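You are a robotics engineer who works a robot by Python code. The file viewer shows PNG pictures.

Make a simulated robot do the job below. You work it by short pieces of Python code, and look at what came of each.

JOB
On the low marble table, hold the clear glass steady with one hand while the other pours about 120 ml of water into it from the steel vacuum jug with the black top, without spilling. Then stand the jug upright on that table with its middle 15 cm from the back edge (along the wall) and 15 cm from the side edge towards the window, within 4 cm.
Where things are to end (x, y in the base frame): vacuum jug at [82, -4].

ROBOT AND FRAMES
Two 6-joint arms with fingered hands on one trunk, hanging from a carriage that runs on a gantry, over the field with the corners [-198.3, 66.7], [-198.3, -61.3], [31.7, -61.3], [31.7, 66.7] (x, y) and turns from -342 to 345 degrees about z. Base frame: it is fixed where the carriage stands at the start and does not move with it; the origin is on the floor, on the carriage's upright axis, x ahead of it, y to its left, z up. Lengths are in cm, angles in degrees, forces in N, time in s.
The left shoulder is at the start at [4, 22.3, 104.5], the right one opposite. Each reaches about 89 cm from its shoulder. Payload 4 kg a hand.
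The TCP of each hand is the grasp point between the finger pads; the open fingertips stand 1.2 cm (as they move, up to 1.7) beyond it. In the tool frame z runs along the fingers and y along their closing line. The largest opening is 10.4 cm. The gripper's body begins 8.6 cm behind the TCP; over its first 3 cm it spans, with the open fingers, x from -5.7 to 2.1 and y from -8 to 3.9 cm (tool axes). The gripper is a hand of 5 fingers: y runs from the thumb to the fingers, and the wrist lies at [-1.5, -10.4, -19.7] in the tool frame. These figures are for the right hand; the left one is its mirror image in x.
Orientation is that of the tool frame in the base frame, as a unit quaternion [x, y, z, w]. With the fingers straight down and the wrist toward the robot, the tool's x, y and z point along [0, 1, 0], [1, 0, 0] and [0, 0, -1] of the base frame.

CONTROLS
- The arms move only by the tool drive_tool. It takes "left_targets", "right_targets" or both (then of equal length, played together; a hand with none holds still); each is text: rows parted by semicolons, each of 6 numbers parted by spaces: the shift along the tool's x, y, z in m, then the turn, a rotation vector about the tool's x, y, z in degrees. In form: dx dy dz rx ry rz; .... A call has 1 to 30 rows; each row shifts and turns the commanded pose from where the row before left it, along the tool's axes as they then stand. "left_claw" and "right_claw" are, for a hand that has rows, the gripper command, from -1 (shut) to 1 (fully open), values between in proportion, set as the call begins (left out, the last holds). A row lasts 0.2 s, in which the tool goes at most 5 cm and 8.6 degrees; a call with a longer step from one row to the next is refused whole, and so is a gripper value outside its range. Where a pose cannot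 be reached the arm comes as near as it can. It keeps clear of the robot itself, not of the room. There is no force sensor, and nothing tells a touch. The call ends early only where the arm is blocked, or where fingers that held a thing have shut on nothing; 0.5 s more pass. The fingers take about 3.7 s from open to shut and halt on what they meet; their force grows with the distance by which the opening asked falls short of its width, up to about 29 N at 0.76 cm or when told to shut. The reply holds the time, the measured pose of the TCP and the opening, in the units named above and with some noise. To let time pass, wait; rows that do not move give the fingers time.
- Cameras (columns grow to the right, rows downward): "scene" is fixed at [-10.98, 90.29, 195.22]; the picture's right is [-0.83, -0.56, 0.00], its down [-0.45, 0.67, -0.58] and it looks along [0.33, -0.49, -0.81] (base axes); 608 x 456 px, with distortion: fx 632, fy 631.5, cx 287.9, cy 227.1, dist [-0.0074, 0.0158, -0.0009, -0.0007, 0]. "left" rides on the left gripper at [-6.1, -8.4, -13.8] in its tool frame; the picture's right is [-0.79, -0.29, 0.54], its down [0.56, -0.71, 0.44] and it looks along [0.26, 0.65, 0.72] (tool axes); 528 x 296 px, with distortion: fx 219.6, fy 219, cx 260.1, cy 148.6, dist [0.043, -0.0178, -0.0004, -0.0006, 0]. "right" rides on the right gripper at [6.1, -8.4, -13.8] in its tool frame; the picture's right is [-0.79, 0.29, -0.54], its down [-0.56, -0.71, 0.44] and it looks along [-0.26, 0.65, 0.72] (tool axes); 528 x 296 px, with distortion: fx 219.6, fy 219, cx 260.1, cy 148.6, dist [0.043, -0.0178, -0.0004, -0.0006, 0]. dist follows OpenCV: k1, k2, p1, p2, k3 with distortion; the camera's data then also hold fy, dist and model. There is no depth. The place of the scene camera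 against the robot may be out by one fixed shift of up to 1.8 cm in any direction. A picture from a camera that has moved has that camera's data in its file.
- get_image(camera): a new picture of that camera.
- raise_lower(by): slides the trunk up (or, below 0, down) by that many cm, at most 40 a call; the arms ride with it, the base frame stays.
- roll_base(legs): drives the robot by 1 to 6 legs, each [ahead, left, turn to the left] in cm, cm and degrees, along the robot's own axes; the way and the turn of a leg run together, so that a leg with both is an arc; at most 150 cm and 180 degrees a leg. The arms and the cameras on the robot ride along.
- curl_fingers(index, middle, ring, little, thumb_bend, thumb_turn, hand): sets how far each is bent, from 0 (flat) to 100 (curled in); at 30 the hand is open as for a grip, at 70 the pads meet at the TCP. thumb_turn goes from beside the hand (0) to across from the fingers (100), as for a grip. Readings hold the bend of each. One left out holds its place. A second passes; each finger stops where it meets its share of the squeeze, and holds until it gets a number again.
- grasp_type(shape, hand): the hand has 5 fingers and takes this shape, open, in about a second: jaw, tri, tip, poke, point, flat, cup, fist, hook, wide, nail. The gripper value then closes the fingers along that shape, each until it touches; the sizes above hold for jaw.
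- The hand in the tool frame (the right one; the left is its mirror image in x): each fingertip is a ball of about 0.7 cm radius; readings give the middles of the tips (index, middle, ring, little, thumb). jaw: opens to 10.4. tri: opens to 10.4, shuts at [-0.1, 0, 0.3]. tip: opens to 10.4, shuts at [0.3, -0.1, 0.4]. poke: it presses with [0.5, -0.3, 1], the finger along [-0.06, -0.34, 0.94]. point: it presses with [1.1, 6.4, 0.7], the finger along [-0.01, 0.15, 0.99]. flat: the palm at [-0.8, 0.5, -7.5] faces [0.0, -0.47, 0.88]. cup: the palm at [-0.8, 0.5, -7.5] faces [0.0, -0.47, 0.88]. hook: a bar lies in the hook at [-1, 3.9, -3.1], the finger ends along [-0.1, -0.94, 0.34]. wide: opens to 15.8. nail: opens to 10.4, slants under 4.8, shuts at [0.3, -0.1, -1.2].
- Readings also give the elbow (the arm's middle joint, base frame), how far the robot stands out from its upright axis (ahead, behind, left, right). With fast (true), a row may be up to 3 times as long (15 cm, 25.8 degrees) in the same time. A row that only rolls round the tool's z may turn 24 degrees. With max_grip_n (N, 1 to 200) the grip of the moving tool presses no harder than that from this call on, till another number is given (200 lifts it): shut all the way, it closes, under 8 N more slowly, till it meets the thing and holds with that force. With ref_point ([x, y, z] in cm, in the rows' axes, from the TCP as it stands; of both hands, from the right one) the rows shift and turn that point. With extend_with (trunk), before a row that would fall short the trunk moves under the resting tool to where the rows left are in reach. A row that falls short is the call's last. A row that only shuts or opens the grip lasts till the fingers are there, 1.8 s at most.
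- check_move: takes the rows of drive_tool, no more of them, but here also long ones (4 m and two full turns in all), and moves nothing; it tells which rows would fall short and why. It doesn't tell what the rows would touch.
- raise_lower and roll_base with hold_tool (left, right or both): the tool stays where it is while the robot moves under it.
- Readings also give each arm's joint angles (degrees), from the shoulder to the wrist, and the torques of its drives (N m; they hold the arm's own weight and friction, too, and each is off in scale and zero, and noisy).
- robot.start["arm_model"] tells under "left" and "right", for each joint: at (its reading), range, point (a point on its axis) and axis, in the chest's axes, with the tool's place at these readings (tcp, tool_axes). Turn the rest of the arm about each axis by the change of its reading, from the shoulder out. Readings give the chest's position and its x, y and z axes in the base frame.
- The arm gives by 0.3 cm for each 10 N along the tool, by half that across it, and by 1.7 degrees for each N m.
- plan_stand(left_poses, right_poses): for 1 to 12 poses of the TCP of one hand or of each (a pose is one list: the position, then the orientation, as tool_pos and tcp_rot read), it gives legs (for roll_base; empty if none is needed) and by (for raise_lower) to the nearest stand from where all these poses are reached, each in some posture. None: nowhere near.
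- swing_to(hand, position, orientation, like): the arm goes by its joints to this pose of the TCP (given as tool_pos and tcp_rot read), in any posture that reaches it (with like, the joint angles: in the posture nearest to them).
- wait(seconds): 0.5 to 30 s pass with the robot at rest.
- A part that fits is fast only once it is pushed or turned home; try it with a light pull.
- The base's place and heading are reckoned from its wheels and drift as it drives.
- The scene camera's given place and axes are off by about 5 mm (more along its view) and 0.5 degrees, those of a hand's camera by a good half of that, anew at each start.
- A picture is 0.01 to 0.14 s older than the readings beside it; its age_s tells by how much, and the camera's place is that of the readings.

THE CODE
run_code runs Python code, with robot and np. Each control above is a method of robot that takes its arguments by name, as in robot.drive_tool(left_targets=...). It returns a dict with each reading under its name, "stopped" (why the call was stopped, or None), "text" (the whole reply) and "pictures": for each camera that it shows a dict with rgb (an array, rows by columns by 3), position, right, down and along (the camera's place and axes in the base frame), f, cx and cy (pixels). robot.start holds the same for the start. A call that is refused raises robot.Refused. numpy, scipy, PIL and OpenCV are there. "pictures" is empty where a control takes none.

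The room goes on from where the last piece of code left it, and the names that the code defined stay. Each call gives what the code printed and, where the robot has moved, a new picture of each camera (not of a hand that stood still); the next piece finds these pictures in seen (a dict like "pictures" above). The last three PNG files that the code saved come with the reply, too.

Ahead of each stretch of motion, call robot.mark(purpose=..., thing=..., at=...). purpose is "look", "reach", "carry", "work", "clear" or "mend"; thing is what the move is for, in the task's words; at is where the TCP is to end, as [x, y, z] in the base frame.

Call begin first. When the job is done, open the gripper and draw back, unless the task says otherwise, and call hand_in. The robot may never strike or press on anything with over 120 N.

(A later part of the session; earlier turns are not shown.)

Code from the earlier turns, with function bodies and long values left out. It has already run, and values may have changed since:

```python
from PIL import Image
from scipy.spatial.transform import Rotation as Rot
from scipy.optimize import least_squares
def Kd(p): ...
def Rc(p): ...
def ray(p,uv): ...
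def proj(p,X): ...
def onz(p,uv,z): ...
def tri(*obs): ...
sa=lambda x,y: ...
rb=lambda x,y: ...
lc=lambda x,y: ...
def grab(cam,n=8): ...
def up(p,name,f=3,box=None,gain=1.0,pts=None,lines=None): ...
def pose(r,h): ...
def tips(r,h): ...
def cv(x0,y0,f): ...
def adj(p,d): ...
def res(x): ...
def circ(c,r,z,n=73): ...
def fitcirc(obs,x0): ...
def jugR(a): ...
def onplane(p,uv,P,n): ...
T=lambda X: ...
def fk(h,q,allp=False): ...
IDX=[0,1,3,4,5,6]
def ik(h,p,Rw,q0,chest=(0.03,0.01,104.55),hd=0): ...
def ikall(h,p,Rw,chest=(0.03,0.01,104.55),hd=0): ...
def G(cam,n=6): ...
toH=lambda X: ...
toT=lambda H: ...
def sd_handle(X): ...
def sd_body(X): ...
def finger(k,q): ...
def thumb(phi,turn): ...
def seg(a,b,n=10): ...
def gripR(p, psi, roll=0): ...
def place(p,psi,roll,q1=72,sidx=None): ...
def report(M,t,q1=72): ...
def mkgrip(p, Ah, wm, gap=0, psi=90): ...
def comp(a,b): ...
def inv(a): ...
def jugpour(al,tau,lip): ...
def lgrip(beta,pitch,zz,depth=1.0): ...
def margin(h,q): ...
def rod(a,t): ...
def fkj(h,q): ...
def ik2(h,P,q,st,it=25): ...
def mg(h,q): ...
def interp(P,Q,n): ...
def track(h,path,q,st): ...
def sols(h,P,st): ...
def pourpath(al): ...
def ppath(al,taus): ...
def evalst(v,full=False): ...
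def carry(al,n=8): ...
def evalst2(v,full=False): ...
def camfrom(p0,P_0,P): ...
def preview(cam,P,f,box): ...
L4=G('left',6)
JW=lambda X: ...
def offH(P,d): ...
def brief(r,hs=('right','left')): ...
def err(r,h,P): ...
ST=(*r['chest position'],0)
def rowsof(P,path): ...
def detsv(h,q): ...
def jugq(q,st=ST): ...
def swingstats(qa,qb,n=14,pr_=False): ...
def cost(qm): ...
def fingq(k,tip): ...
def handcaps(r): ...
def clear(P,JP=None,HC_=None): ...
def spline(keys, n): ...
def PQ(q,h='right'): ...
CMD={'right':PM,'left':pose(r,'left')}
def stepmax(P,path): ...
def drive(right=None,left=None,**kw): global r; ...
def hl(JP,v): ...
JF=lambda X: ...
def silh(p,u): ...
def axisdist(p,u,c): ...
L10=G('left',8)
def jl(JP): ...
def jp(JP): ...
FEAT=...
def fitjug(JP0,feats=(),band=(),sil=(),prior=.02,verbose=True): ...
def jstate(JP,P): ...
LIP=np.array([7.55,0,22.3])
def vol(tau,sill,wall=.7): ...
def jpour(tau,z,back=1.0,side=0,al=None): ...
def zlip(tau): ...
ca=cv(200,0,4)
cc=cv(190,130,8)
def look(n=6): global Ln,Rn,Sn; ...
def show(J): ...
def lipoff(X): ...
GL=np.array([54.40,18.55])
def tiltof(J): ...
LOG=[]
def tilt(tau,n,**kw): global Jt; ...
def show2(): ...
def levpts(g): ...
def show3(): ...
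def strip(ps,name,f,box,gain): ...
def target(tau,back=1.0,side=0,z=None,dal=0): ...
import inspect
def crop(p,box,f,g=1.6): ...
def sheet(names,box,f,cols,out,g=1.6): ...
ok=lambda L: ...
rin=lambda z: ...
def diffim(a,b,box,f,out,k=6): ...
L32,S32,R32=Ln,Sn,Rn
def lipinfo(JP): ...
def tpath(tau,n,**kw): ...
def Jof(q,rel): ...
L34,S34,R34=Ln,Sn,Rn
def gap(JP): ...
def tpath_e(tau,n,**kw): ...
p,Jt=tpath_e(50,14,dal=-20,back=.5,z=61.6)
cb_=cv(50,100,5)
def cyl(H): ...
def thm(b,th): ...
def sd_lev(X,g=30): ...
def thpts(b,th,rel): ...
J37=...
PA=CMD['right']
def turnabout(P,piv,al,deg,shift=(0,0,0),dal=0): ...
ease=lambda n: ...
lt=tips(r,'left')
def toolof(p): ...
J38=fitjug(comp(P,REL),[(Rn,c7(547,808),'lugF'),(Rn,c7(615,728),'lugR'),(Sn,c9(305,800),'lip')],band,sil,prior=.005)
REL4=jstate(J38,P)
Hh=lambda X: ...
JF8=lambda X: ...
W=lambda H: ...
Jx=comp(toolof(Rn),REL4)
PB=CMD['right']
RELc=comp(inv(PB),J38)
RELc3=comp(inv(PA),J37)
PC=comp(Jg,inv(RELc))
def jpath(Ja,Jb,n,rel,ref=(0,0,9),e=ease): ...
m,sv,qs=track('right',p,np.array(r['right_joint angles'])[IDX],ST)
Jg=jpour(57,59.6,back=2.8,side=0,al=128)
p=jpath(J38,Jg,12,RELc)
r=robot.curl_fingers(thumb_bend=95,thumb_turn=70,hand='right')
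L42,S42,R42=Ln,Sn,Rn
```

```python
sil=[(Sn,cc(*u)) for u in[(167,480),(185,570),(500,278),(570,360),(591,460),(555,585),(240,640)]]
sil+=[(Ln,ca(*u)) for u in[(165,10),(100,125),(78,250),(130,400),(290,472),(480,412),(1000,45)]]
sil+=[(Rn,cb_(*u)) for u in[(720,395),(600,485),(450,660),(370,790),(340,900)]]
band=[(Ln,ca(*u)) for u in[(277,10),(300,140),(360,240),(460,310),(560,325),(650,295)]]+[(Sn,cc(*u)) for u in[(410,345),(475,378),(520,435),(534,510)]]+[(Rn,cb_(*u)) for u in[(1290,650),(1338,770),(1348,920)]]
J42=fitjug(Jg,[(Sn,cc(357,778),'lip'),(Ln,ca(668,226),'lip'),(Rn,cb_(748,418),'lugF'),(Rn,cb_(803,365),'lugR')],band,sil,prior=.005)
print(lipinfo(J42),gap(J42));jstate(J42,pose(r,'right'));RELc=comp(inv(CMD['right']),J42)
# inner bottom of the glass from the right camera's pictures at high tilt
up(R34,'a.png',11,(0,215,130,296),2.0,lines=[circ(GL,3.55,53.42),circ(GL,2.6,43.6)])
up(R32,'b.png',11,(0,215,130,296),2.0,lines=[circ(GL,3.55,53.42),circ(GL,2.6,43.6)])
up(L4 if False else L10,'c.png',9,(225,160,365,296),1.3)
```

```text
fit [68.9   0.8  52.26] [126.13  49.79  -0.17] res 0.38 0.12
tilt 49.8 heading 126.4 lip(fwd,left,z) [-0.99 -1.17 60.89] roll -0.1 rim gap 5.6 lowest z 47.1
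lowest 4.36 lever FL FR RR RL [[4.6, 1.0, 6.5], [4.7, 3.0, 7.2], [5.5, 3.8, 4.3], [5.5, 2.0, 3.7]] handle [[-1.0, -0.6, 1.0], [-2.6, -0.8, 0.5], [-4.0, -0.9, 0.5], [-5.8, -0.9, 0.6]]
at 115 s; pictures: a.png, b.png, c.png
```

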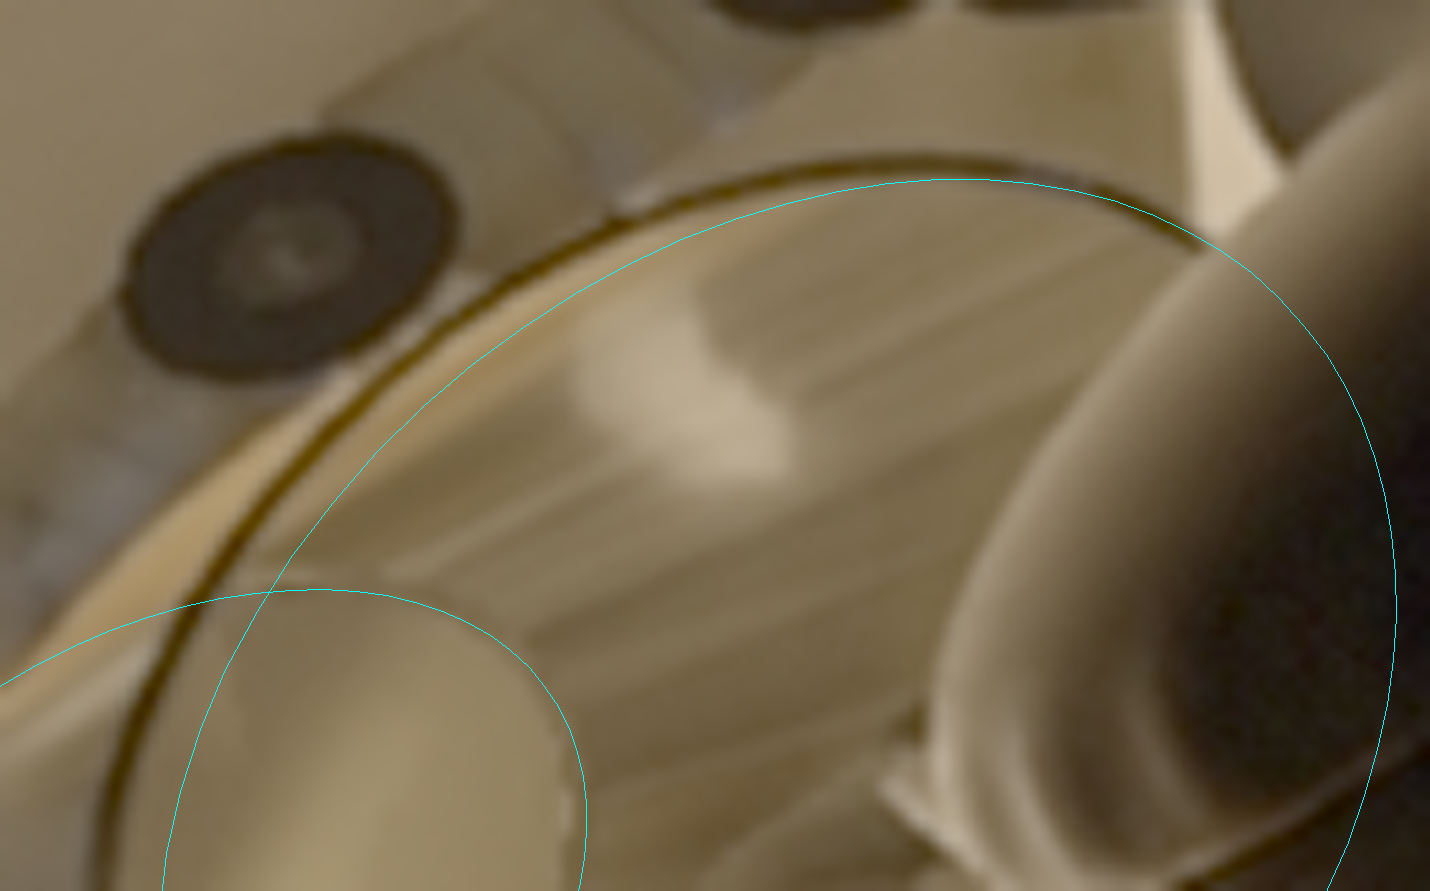

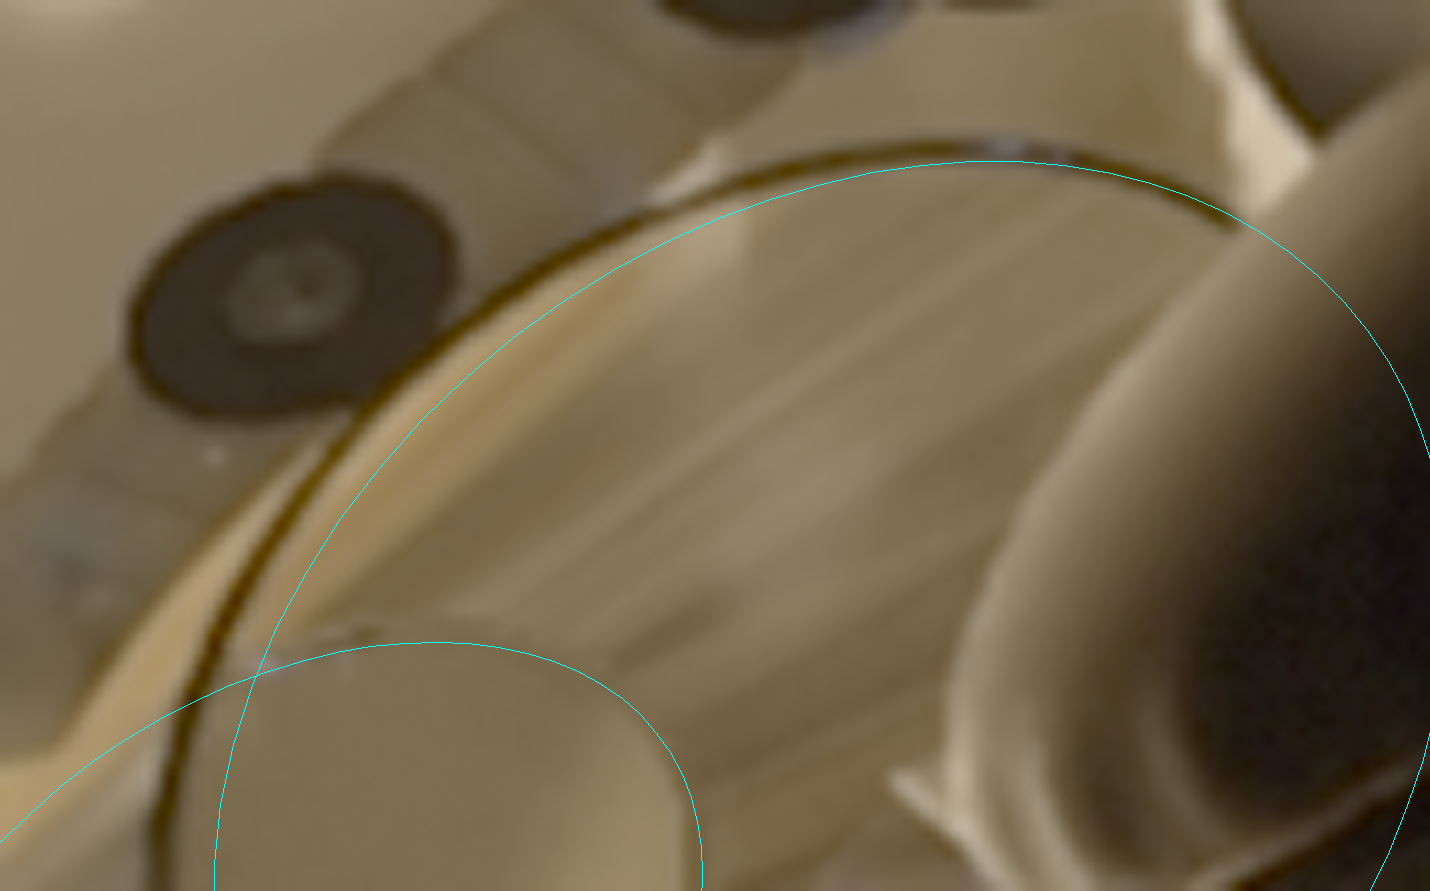

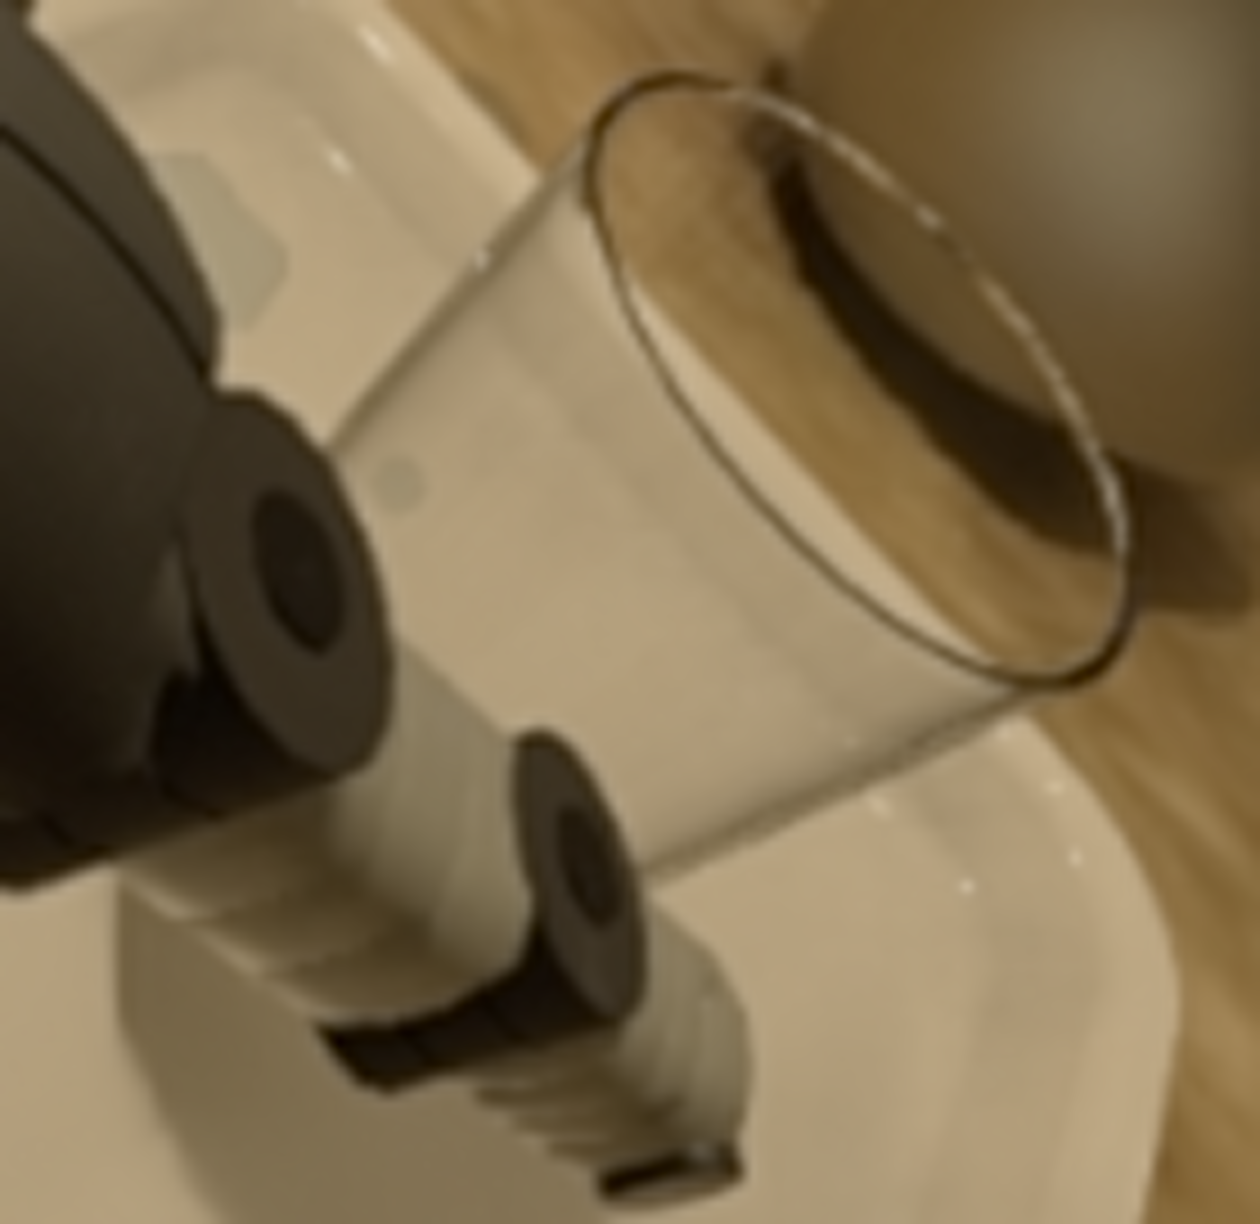

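```python
c11=cv(0,215,11);c6=cv(175,90,6)
rimL=[(398,300),(415,250),(470,217),(540,227),(668,282),(800,408),(878,510),(912,620),(900,690),(830,720),(740,703),(640,648),(540,560),(478,490),(420,380)]
def fitrim(pairs,x0):
    rs=[ray(p,u) for p,u in pairs]
    def f(v):
        W=circ(v[:2],v[3],v[2],1441);return [np.linalg.norm(np.cross(W-o,d),axis=1).min() for o,d in rs]
    so=least_squares(f,x0,diff_step=1e-4);return so.x,np.abs(so.fun).max()
c9s=cv(210,205,9)
rimS=[(412,372),(395,425),(345,468),(290,479),(235,468),(190,432),(390,320),(350,290)]
print(fitrim([(L34,c6(*u)) for u in rimL]+[(S34,c9s(*u)) for u in rimS],[54.4,18.55,53.42,3.55]))
for pic,rm,bt in[(R34,[(105,860),(130,735),(200,600),(330,435),(480,303),(650,213),(800,172),(930,161),(1080,184),(1190,240)],[(300,583),(400,590),(480,622),(535,680),(562,750),(570,820),(562,880)]),(R32,[(160,840),(185,720),(260,555),(380,405),(520,285),(700,195),(850,157),(980,147),(1120,170),(1230,222)],[(320,640),(380,630),(470,632),(570,667),(640,725),(680,800),(688,870)])]:
    rs=[ray(pic,c11(*u)) for u in rm];bs=[ray(pic,c11(*u)) for u in bt]
    for mode in('rot','shift'):
        def mv(v,o,d): return (o,Rot.from_rotvec(v/20).apply(d)) if mode=='rot' else (o+v,d)
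        def rad(o,d,z): X=o+d*(z-o[2])/d[2];return np.hypot(*(X[:2]-GL))
        so=least_squares(lambda v:[rad(*mv(v,o,d),53.42)-3.55 for o,d in rs]+list(.05*v),np.zeros(3))
        print(mode,so.x.round(2),np.abs(so.fun).max().round(3),{z:np.round([rad(*mv(so.x,o,d),z) for o,d in bs][::2],2).tolist() for z in(43.3,43.7,44.1,44.5)})
c9l=cv(225,160,9)
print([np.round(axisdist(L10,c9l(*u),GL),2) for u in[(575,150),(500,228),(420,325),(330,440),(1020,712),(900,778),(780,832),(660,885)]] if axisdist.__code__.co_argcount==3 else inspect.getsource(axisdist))
print([np.round(axisdist(L42,ca(*u),GL),2) for u in[(150,552),(104,625),(440,865),(350,920),(110,1050)]])
```

```text
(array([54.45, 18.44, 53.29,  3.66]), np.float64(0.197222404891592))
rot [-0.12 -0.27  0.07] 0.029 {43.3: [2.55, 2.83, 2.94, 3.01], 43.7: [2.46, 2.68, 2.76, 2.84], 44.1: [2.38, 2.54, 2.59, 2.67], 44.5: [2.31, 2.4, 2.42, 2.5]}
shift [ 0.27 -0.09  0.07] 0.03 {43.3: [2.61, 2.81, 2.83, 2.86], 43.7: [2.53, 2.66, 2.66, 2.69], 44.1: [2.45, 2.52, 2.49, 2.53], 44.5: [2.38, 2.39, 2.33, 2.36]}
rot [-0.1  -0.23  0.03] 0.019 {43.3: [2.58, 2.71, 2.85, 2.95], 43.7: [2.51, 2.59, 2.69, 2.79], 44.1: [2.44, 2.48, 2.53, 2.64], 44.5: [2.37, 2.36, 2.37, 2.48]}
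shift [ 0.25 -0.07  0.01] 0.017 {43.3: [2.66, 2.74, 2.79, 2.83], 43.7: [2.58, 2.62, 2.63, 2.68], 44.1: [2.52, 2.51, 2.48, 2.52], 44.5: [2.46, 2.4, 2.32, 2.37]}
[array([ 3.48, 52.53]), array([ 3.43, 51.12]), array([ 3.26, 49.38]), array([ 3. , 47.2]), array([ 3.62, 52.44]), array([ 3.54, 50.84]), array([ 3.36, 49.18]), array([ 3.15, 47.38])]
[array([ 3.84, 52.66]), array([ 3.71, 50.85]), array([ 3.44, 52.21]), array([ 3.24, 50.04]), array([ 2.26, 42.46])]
at 115 s; pictures: none, as the robot has not moved
```

```python
rin=lambda z:np.interp(z,[44,47.3,49.3,51,53.4],[2.58,2.90,3.12,3.28,3.47])
def ml(z): zz=np.linspace(44,z,200);return np.pi*np.mean(rin(zz)**2)*(z-44)
print({z:round(ml(z)) for z in(45,46,47,48,48.5,49,49.5,50)})
def show4():
    lip=Jt[0]+Jt[1].apply(LIP)
    up(Ln,'a.png',5,(175,60,400,285),1.7,pts=[lip])
    up(Sn,'c1.png',9,(210,205,280,290),1.5,pts=[lip]);up(Rn,'c2.png',4,(0,110,270,296),2.2,pts=[Jt[0]+Jt[1].apply(FEAT['lugR'])])
    a,b=Image.open('c1.png'),Image.open('c2.png');im=Image.new('RGB',(a.width+b.width,a.height));im.paste(a,(0,0));im.paste(b,(a.width,0))
    import os;os.remove('c1.png');os.remove('c2.png');im.save('c.png')
def tilte(tau,n,**kw):
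    global Jt
    p,Jt=tpath_e(tau,n,**kw);drive(right=p);LOG.append((r['t'],tau,r['right_joint torques']));print(r['t'],r['stopped'],r['right_joint angles'],r['right_joint torques'],r['right_bend'])
p,_=tpath_e(61,8,back=1.4,side=0,z=57.4);print(gap(comp(p[-1],RELc)))
robot.mark(purpose='work',thing='vacuum jug',at=[float(x) for x in p[-1][0]])
tilte(61,8,back=1.4,side=0,z=57.4);look(1);look(3);show4()
```

```text
{45: 22, 46: 45, 47: 70, 48: 97, 48.5: 111, 49: 126, 49.5: 141, 50: 157}
rim gap 4.8 lowest z 47.3
116.8 None [36.6, 6.4, 0.0, 101.5, 48.5, -89.7, -8.2] [27.29, 2.57, 0.16, 10.74, 0.43, 2.69, -0.46] [69.0, 99.0, 100.0, 100.0, 92.0, 71.0]
at 117 s; pictures: scene, right, a.png, c.png
```

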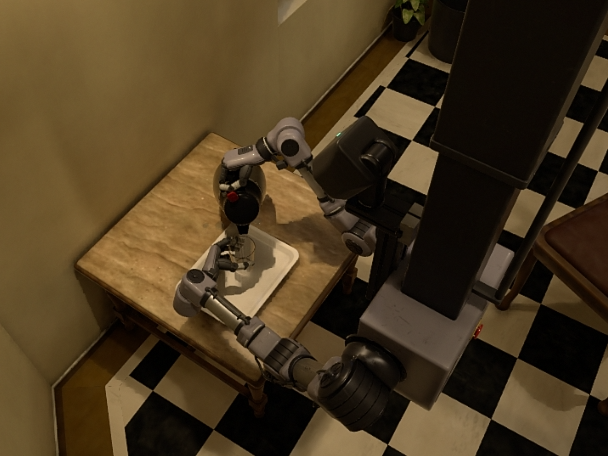

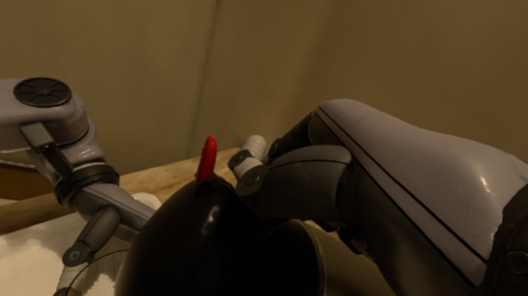

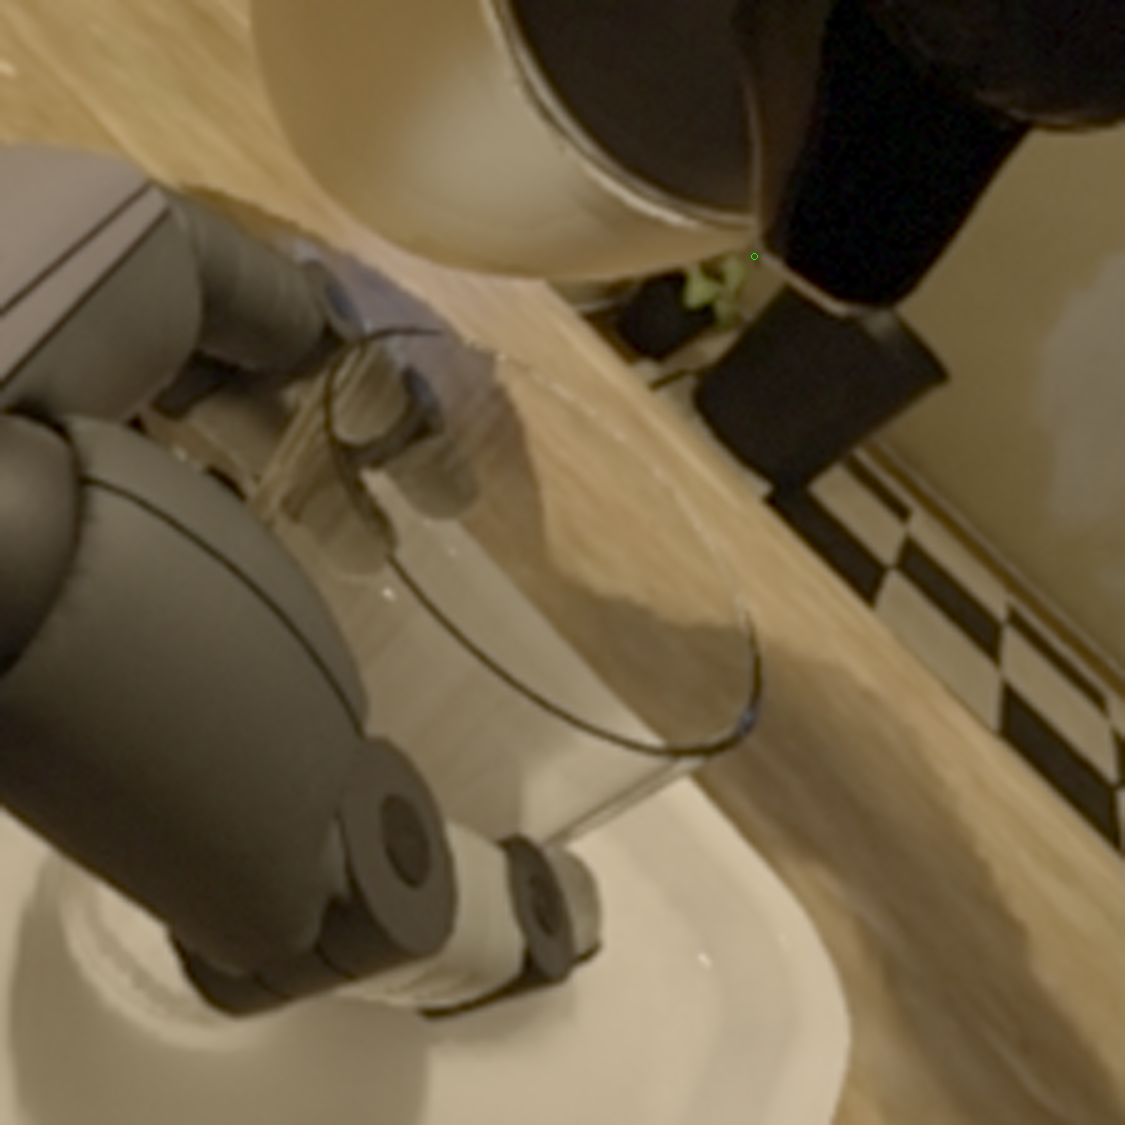

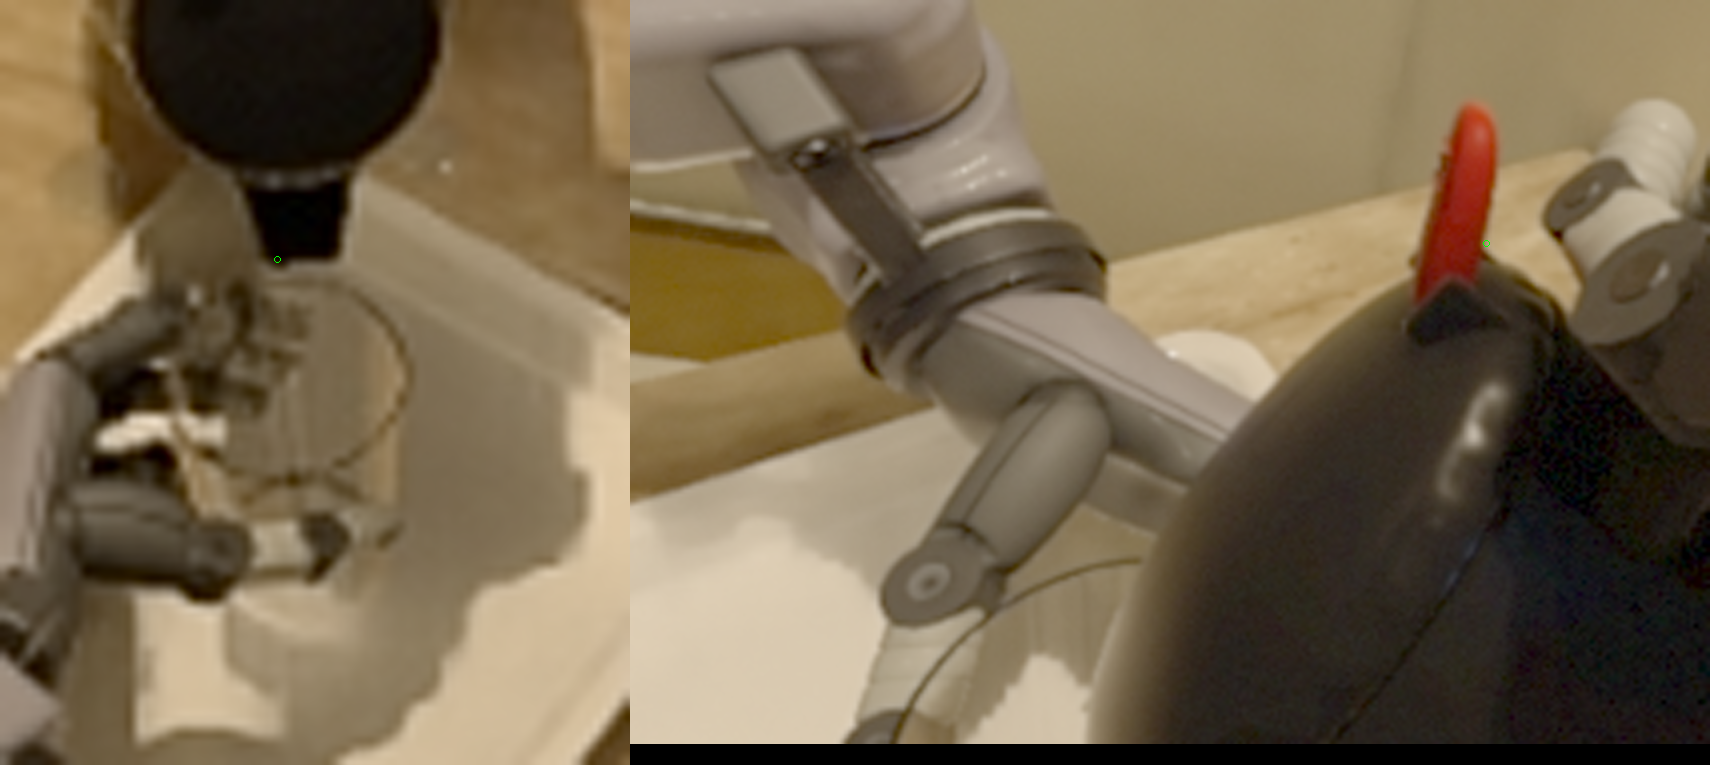

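```python
look(5);L43,S43,R43=Ln,Sn,Rn
up(Ln,'a.png',4,(200,0,528,296),2.2)
up(Rn,'b.png',5,(50,100,350,296),2.6)
up(Sn,'c.png',8,(190,130,330,290),1.8)
```

```text
at 117 s; pictures: a.png, b.png, c.png
```

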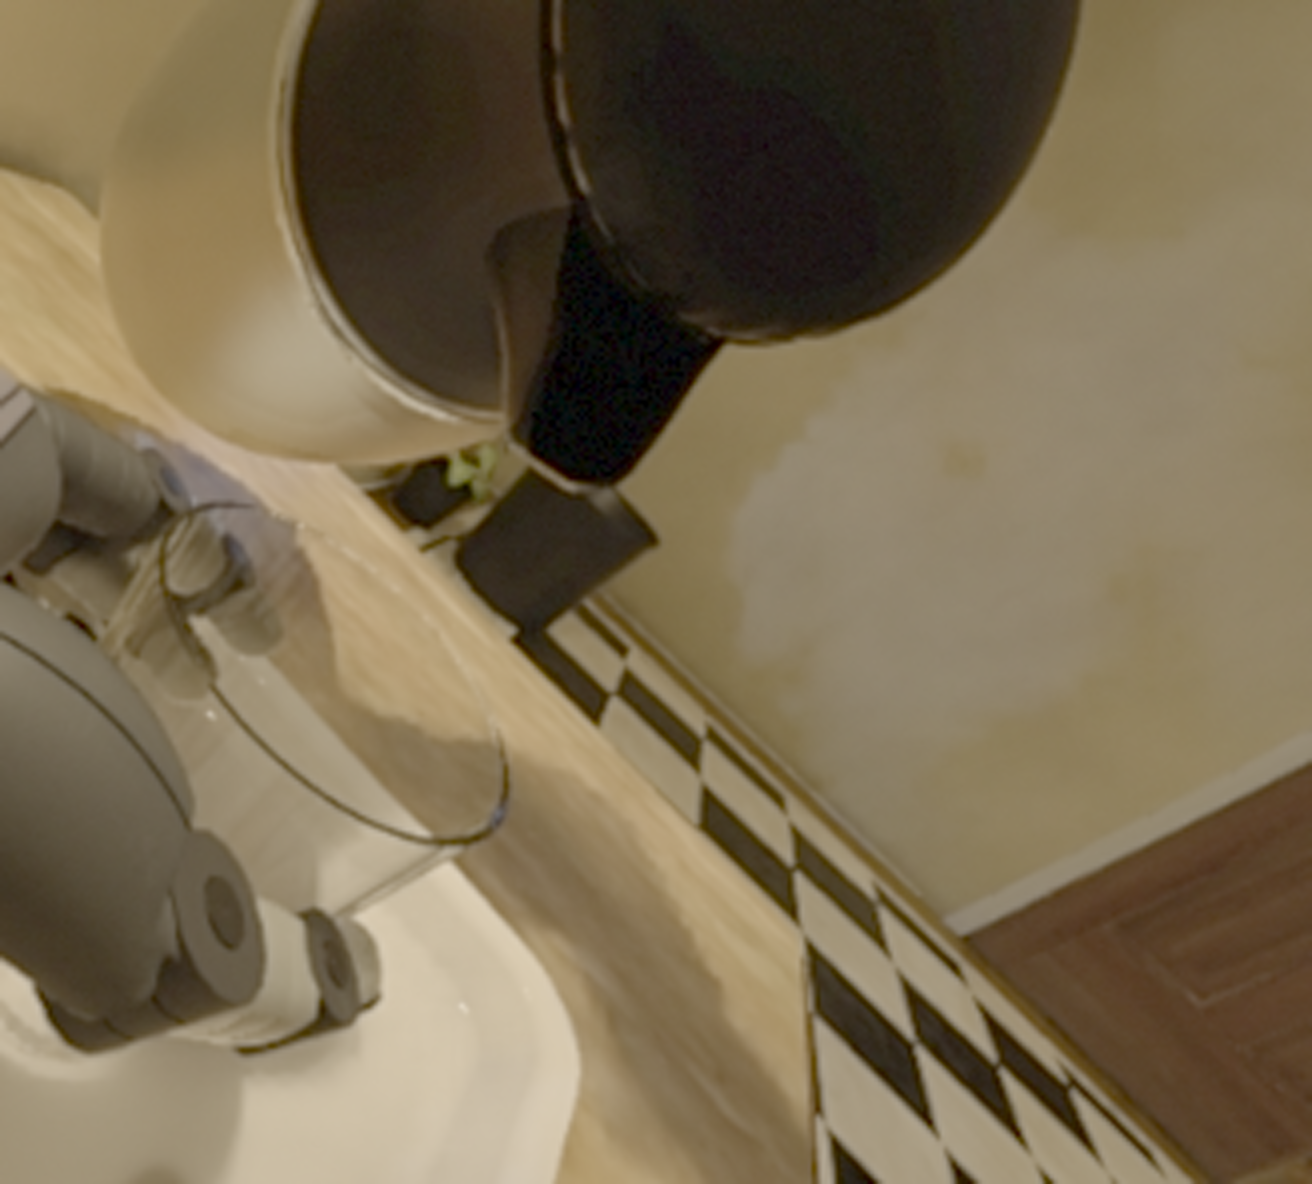

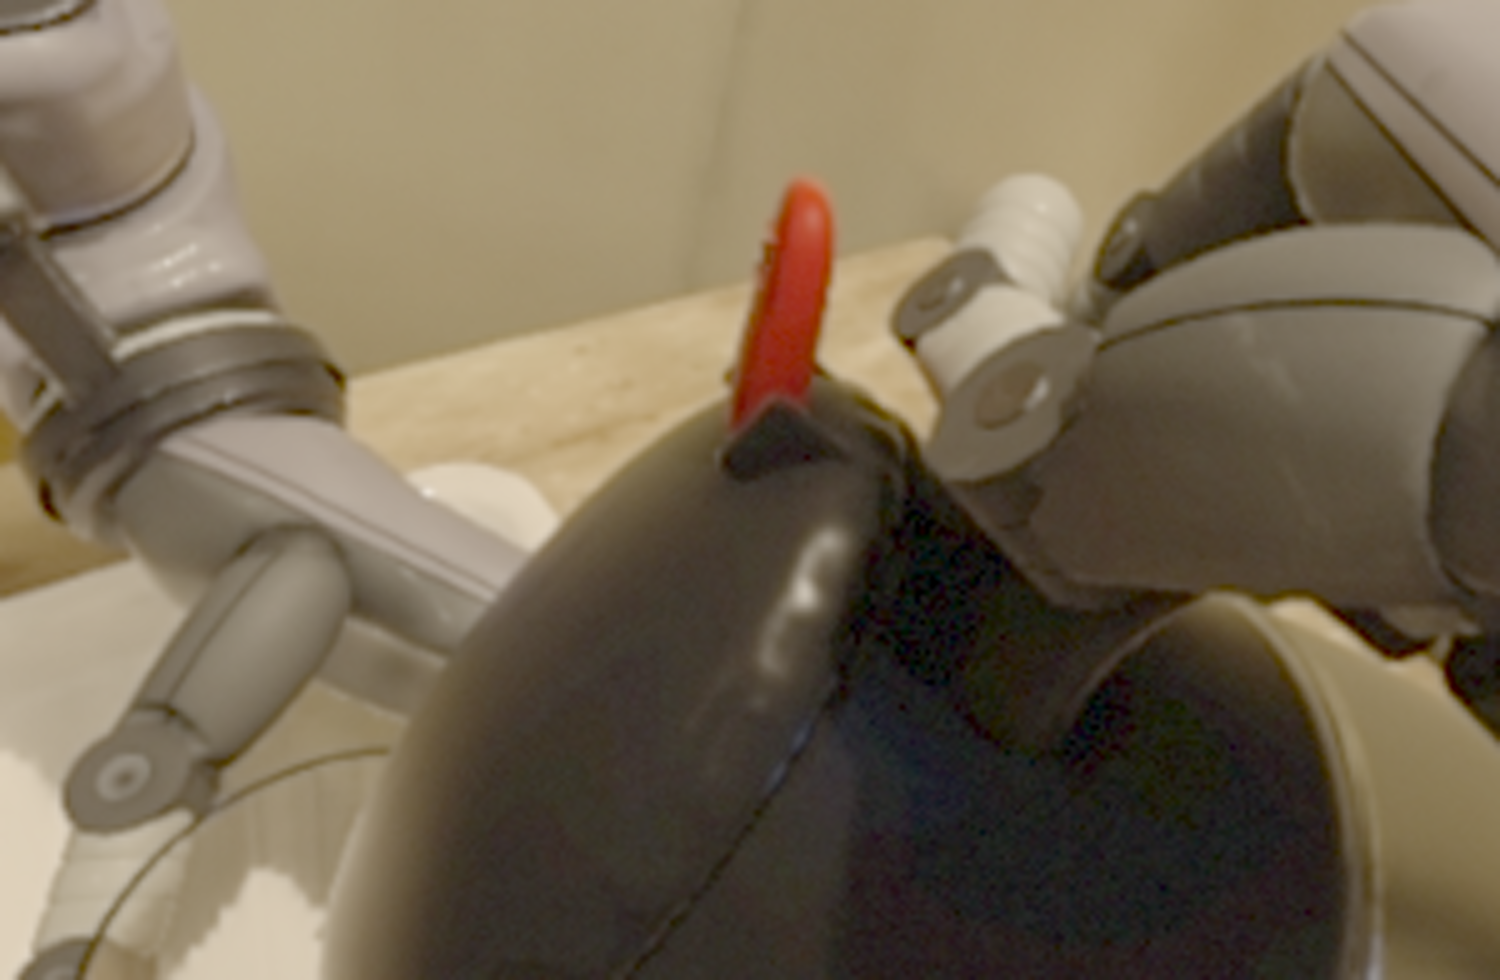

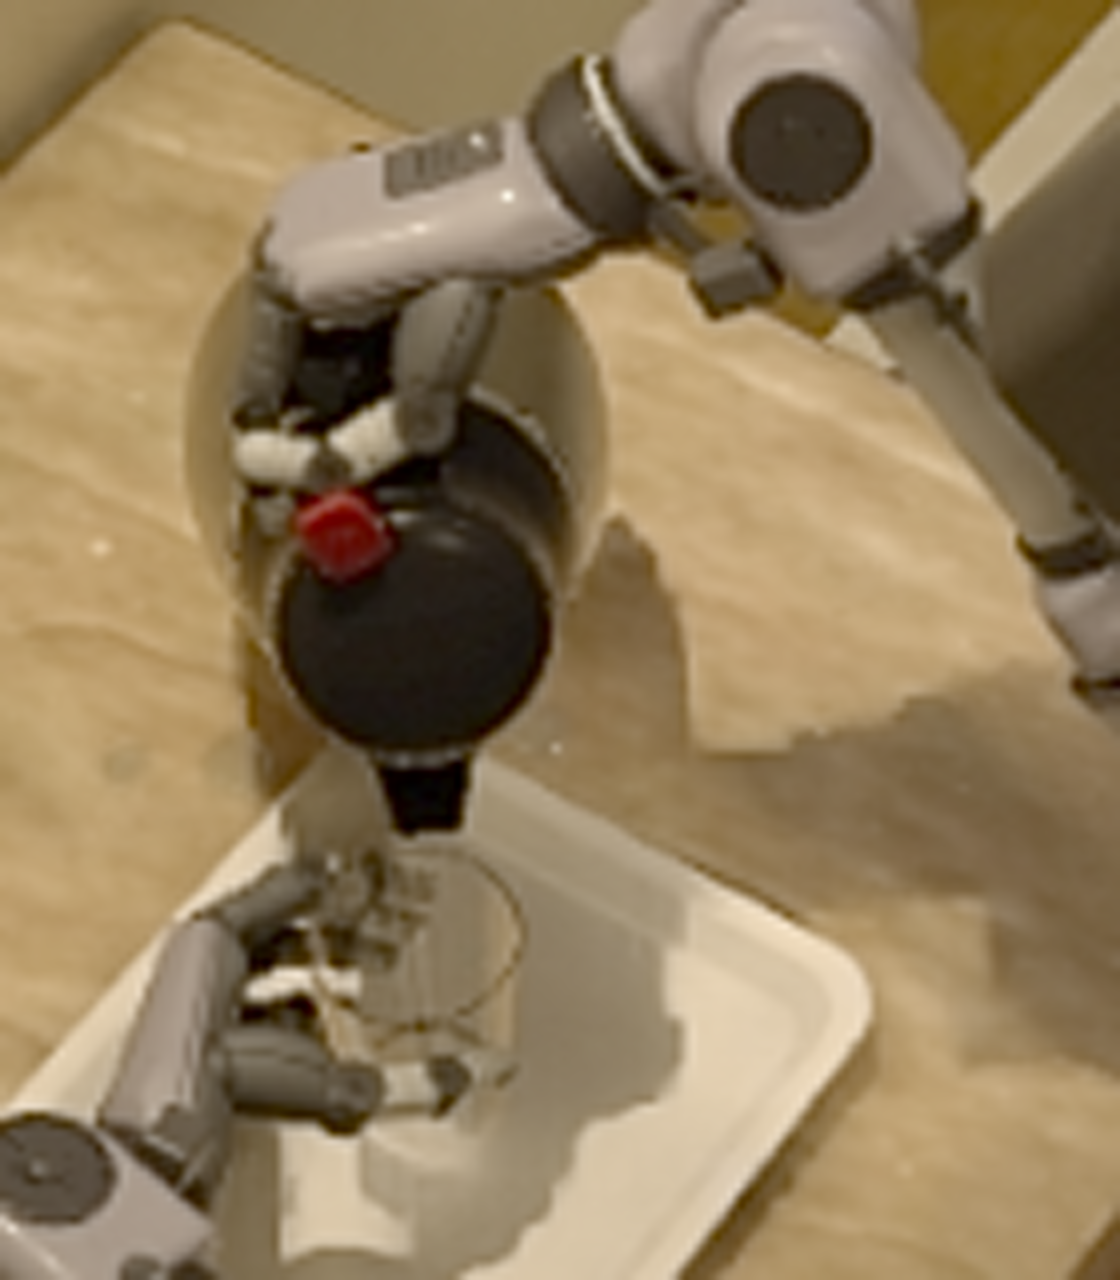

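```python
sil=[(Sn,cc(*u)) for u in[(184,440),(205,335),(205,545),(608,430),(585,330),(592,545),(280,650),(550,630)]]
sil+=[(Ln,ca(*u)) for u in[(185,10),(120,125),(100,240),(150,385),(320,464),(1075,40),(1000,210),(860,318)]]
sil+=[(Rn,cb_(*u)) for u in[(700,410),(580,505),(460,640),(385,770),(330,920)]]
band=[(Ln,ca(*u)) for u in[(305,10),(278,140),(300,275),(370,370),(470,418)]]+[(Sn,cc(*u)) for u in[(490,395),(540,435),(570,500),(233,520)]]+[(Rn,cb_(*u)) for u in[(1280,635),(1335,750),(1360,900)]]
J43=fitjug(Jt,[(Sn,cc(428,828),'lip'),(Ln,ca(560,472),'lip'),(Rn,cb_(718,452),'lugF'),(Rn,cb_(778,393),'lugR')],band,sil,prior=.005)
print(lipinfo(J43),gap(J43));jstate(J43,pose(r,'right'));d=comp(inv(RELc),comp(inv(CMD['right']),J43));print(np.degrees(d[1].as_rotvec()));RELc=comp(inv(CMD['right']),J43)
X,e=tri((Sn,cc(428,828)),(Ln,ca(556,476)));print(jugR(-130).apply(X-np.r_[GL,0]),e)
```

```text
fit [69.47 -0.44 53.26] [126.99  60.85  -3.44] res 0.23 0.12
tilt 60.9 heading 130.9 lip(fwd,left,z) [-1.06  0.81 57.5 ] roll -1.7 rim gap 4.7 lowest z 47.4
lowest 4.61 lever FL FR RR RL [[4.7, 0.2, 6.6], [5.1, 2.2, 7.3], [5.9, 2.9, 4.4], [5.8, 1.1, 3.8]] handle [[-1.0, -1.0, 1.0], [-2.6, -1.1, 0.6], [-4.0, -1.0, 0.6], [-5.8, -1.0, 0.7]]
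[-4.   -0.16  0.45]
[-1.17  0.92 57.59] [0.14, 0.14]
at 117 s; pictures: none, as the robot has not moved
```

```python
tilte(64,6,back=1.2,side=0.1,z=56.5);look(1);look(3);show4()
```

```text
118.5 None [36.4, 3.8, 0.0, 101.4, 44.3, -89.6, -11.2] [27.24, 1.86, -0.36, 11.63, 0.18, 2.62, -0.45] [70.0, 99.0, 100.0, 100.0, 91.0, 71.0]
at 118 s; pictures: scene, right, a.png, c.png
```

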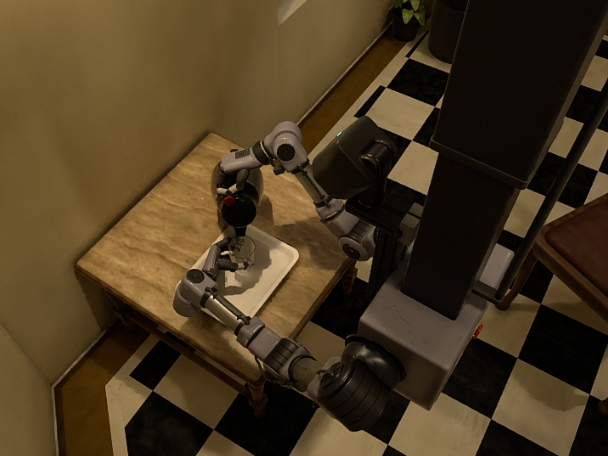

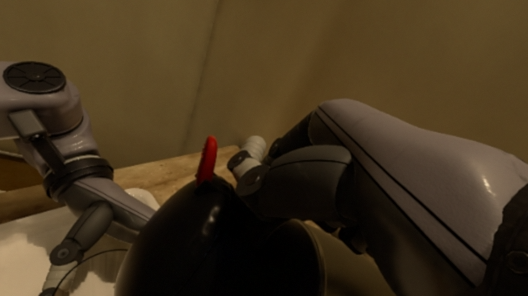

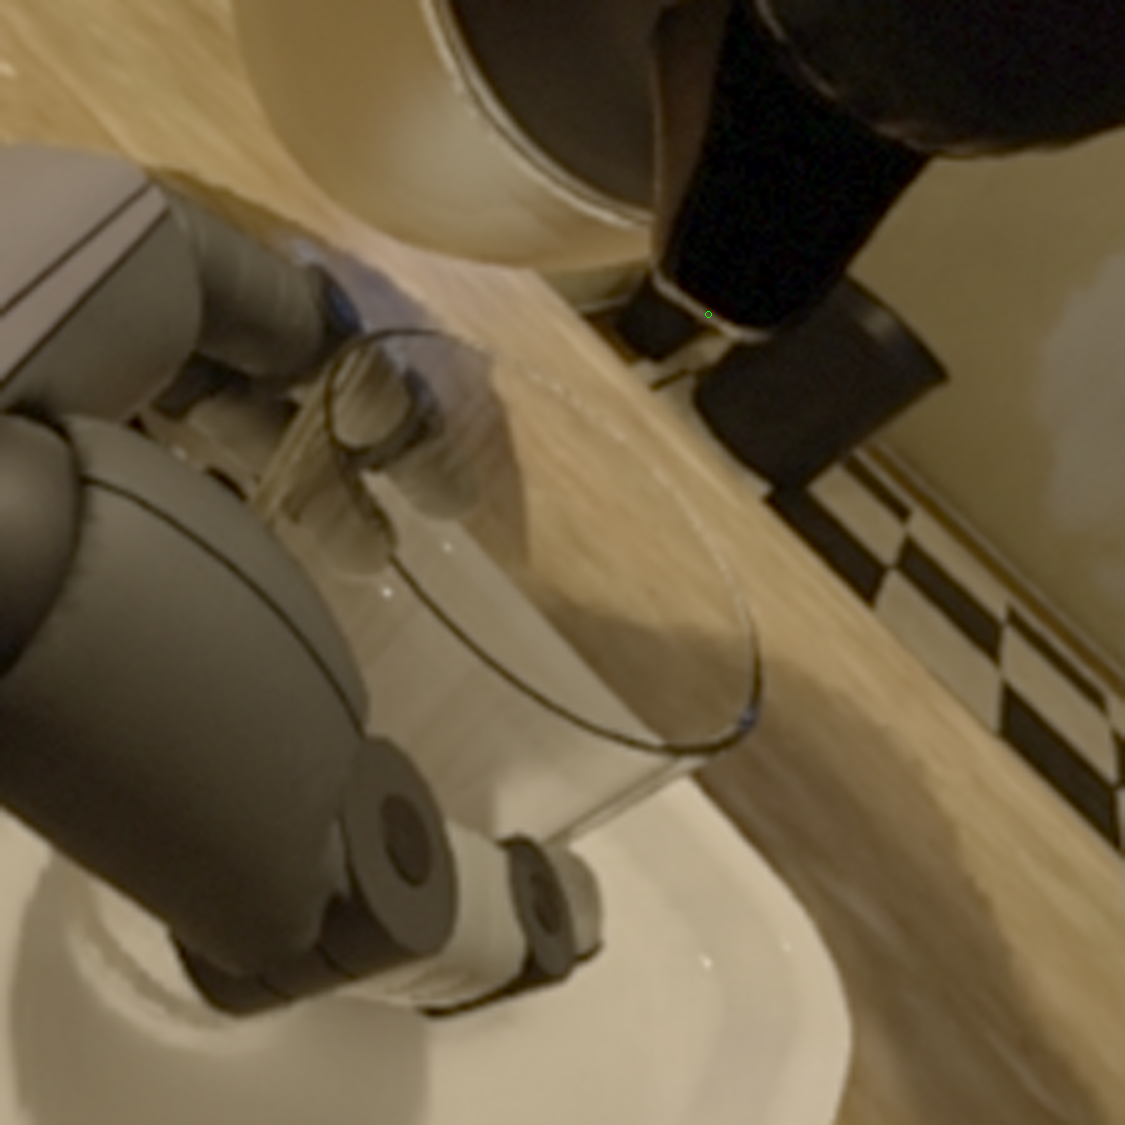

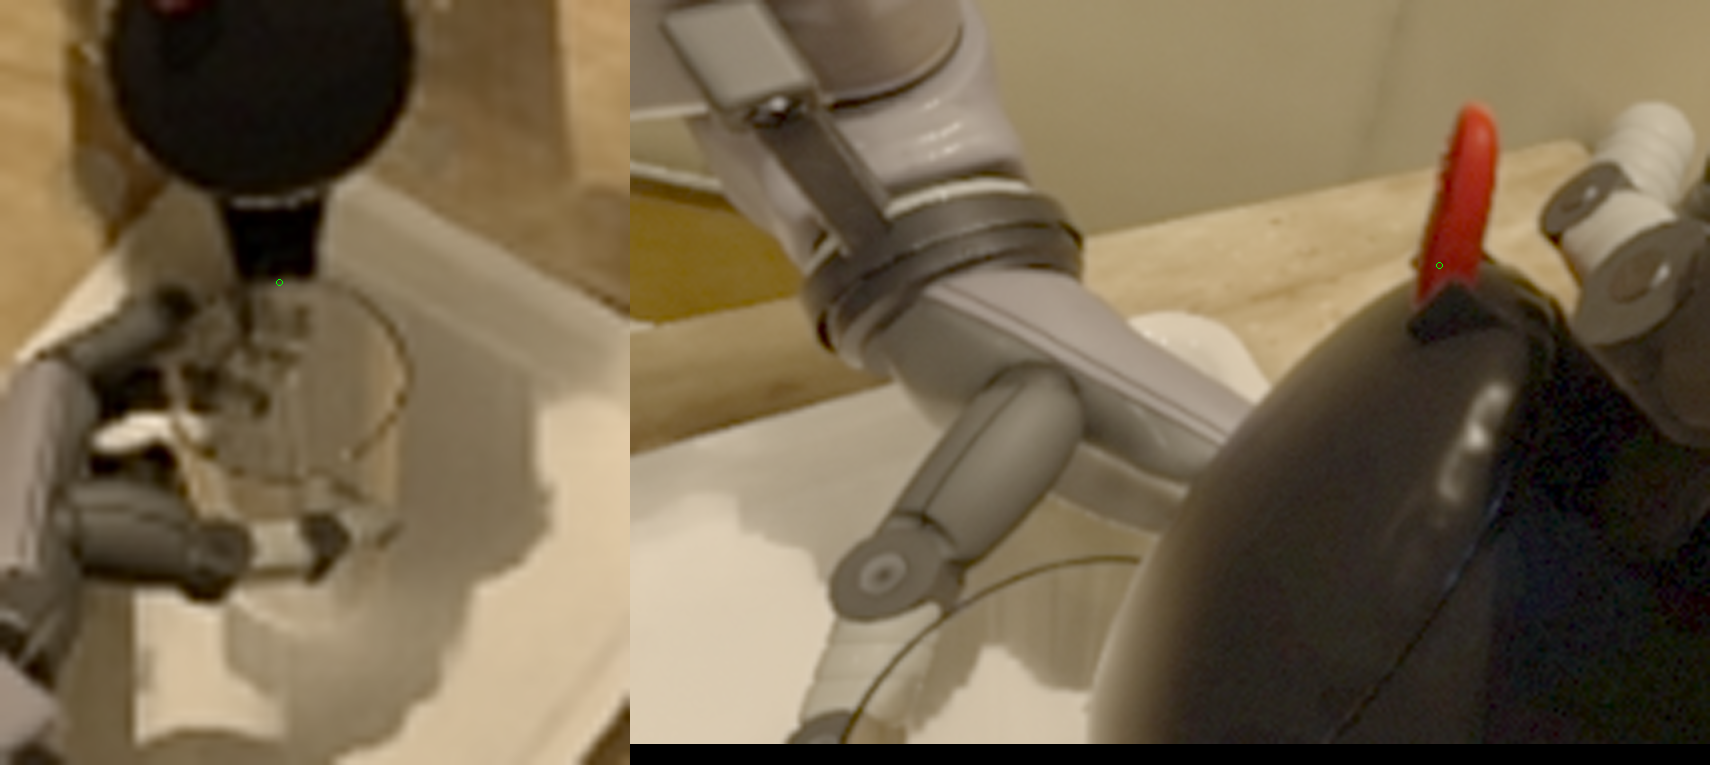

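```python
HIST=[(64,Ln,Sn,Rn)]
tilte(67,5,back=1.2,side=0.1,z=56.0);look(1);look(3);show4();HIST.append((67,Ln,Sn,Rn))
```

```text
120.0 None [35.4, 1.8, 0.0, 103.3, 40.7, -90.1, -13.4] [26.87, 1.44, 0.25, 11.32, 0.23, 2.64, -0.54] [70.0, 99.0, 100.0, 100.0, 93.0, 70.0]
at 120 s; pictures: scene, right, a.png, c.png
```

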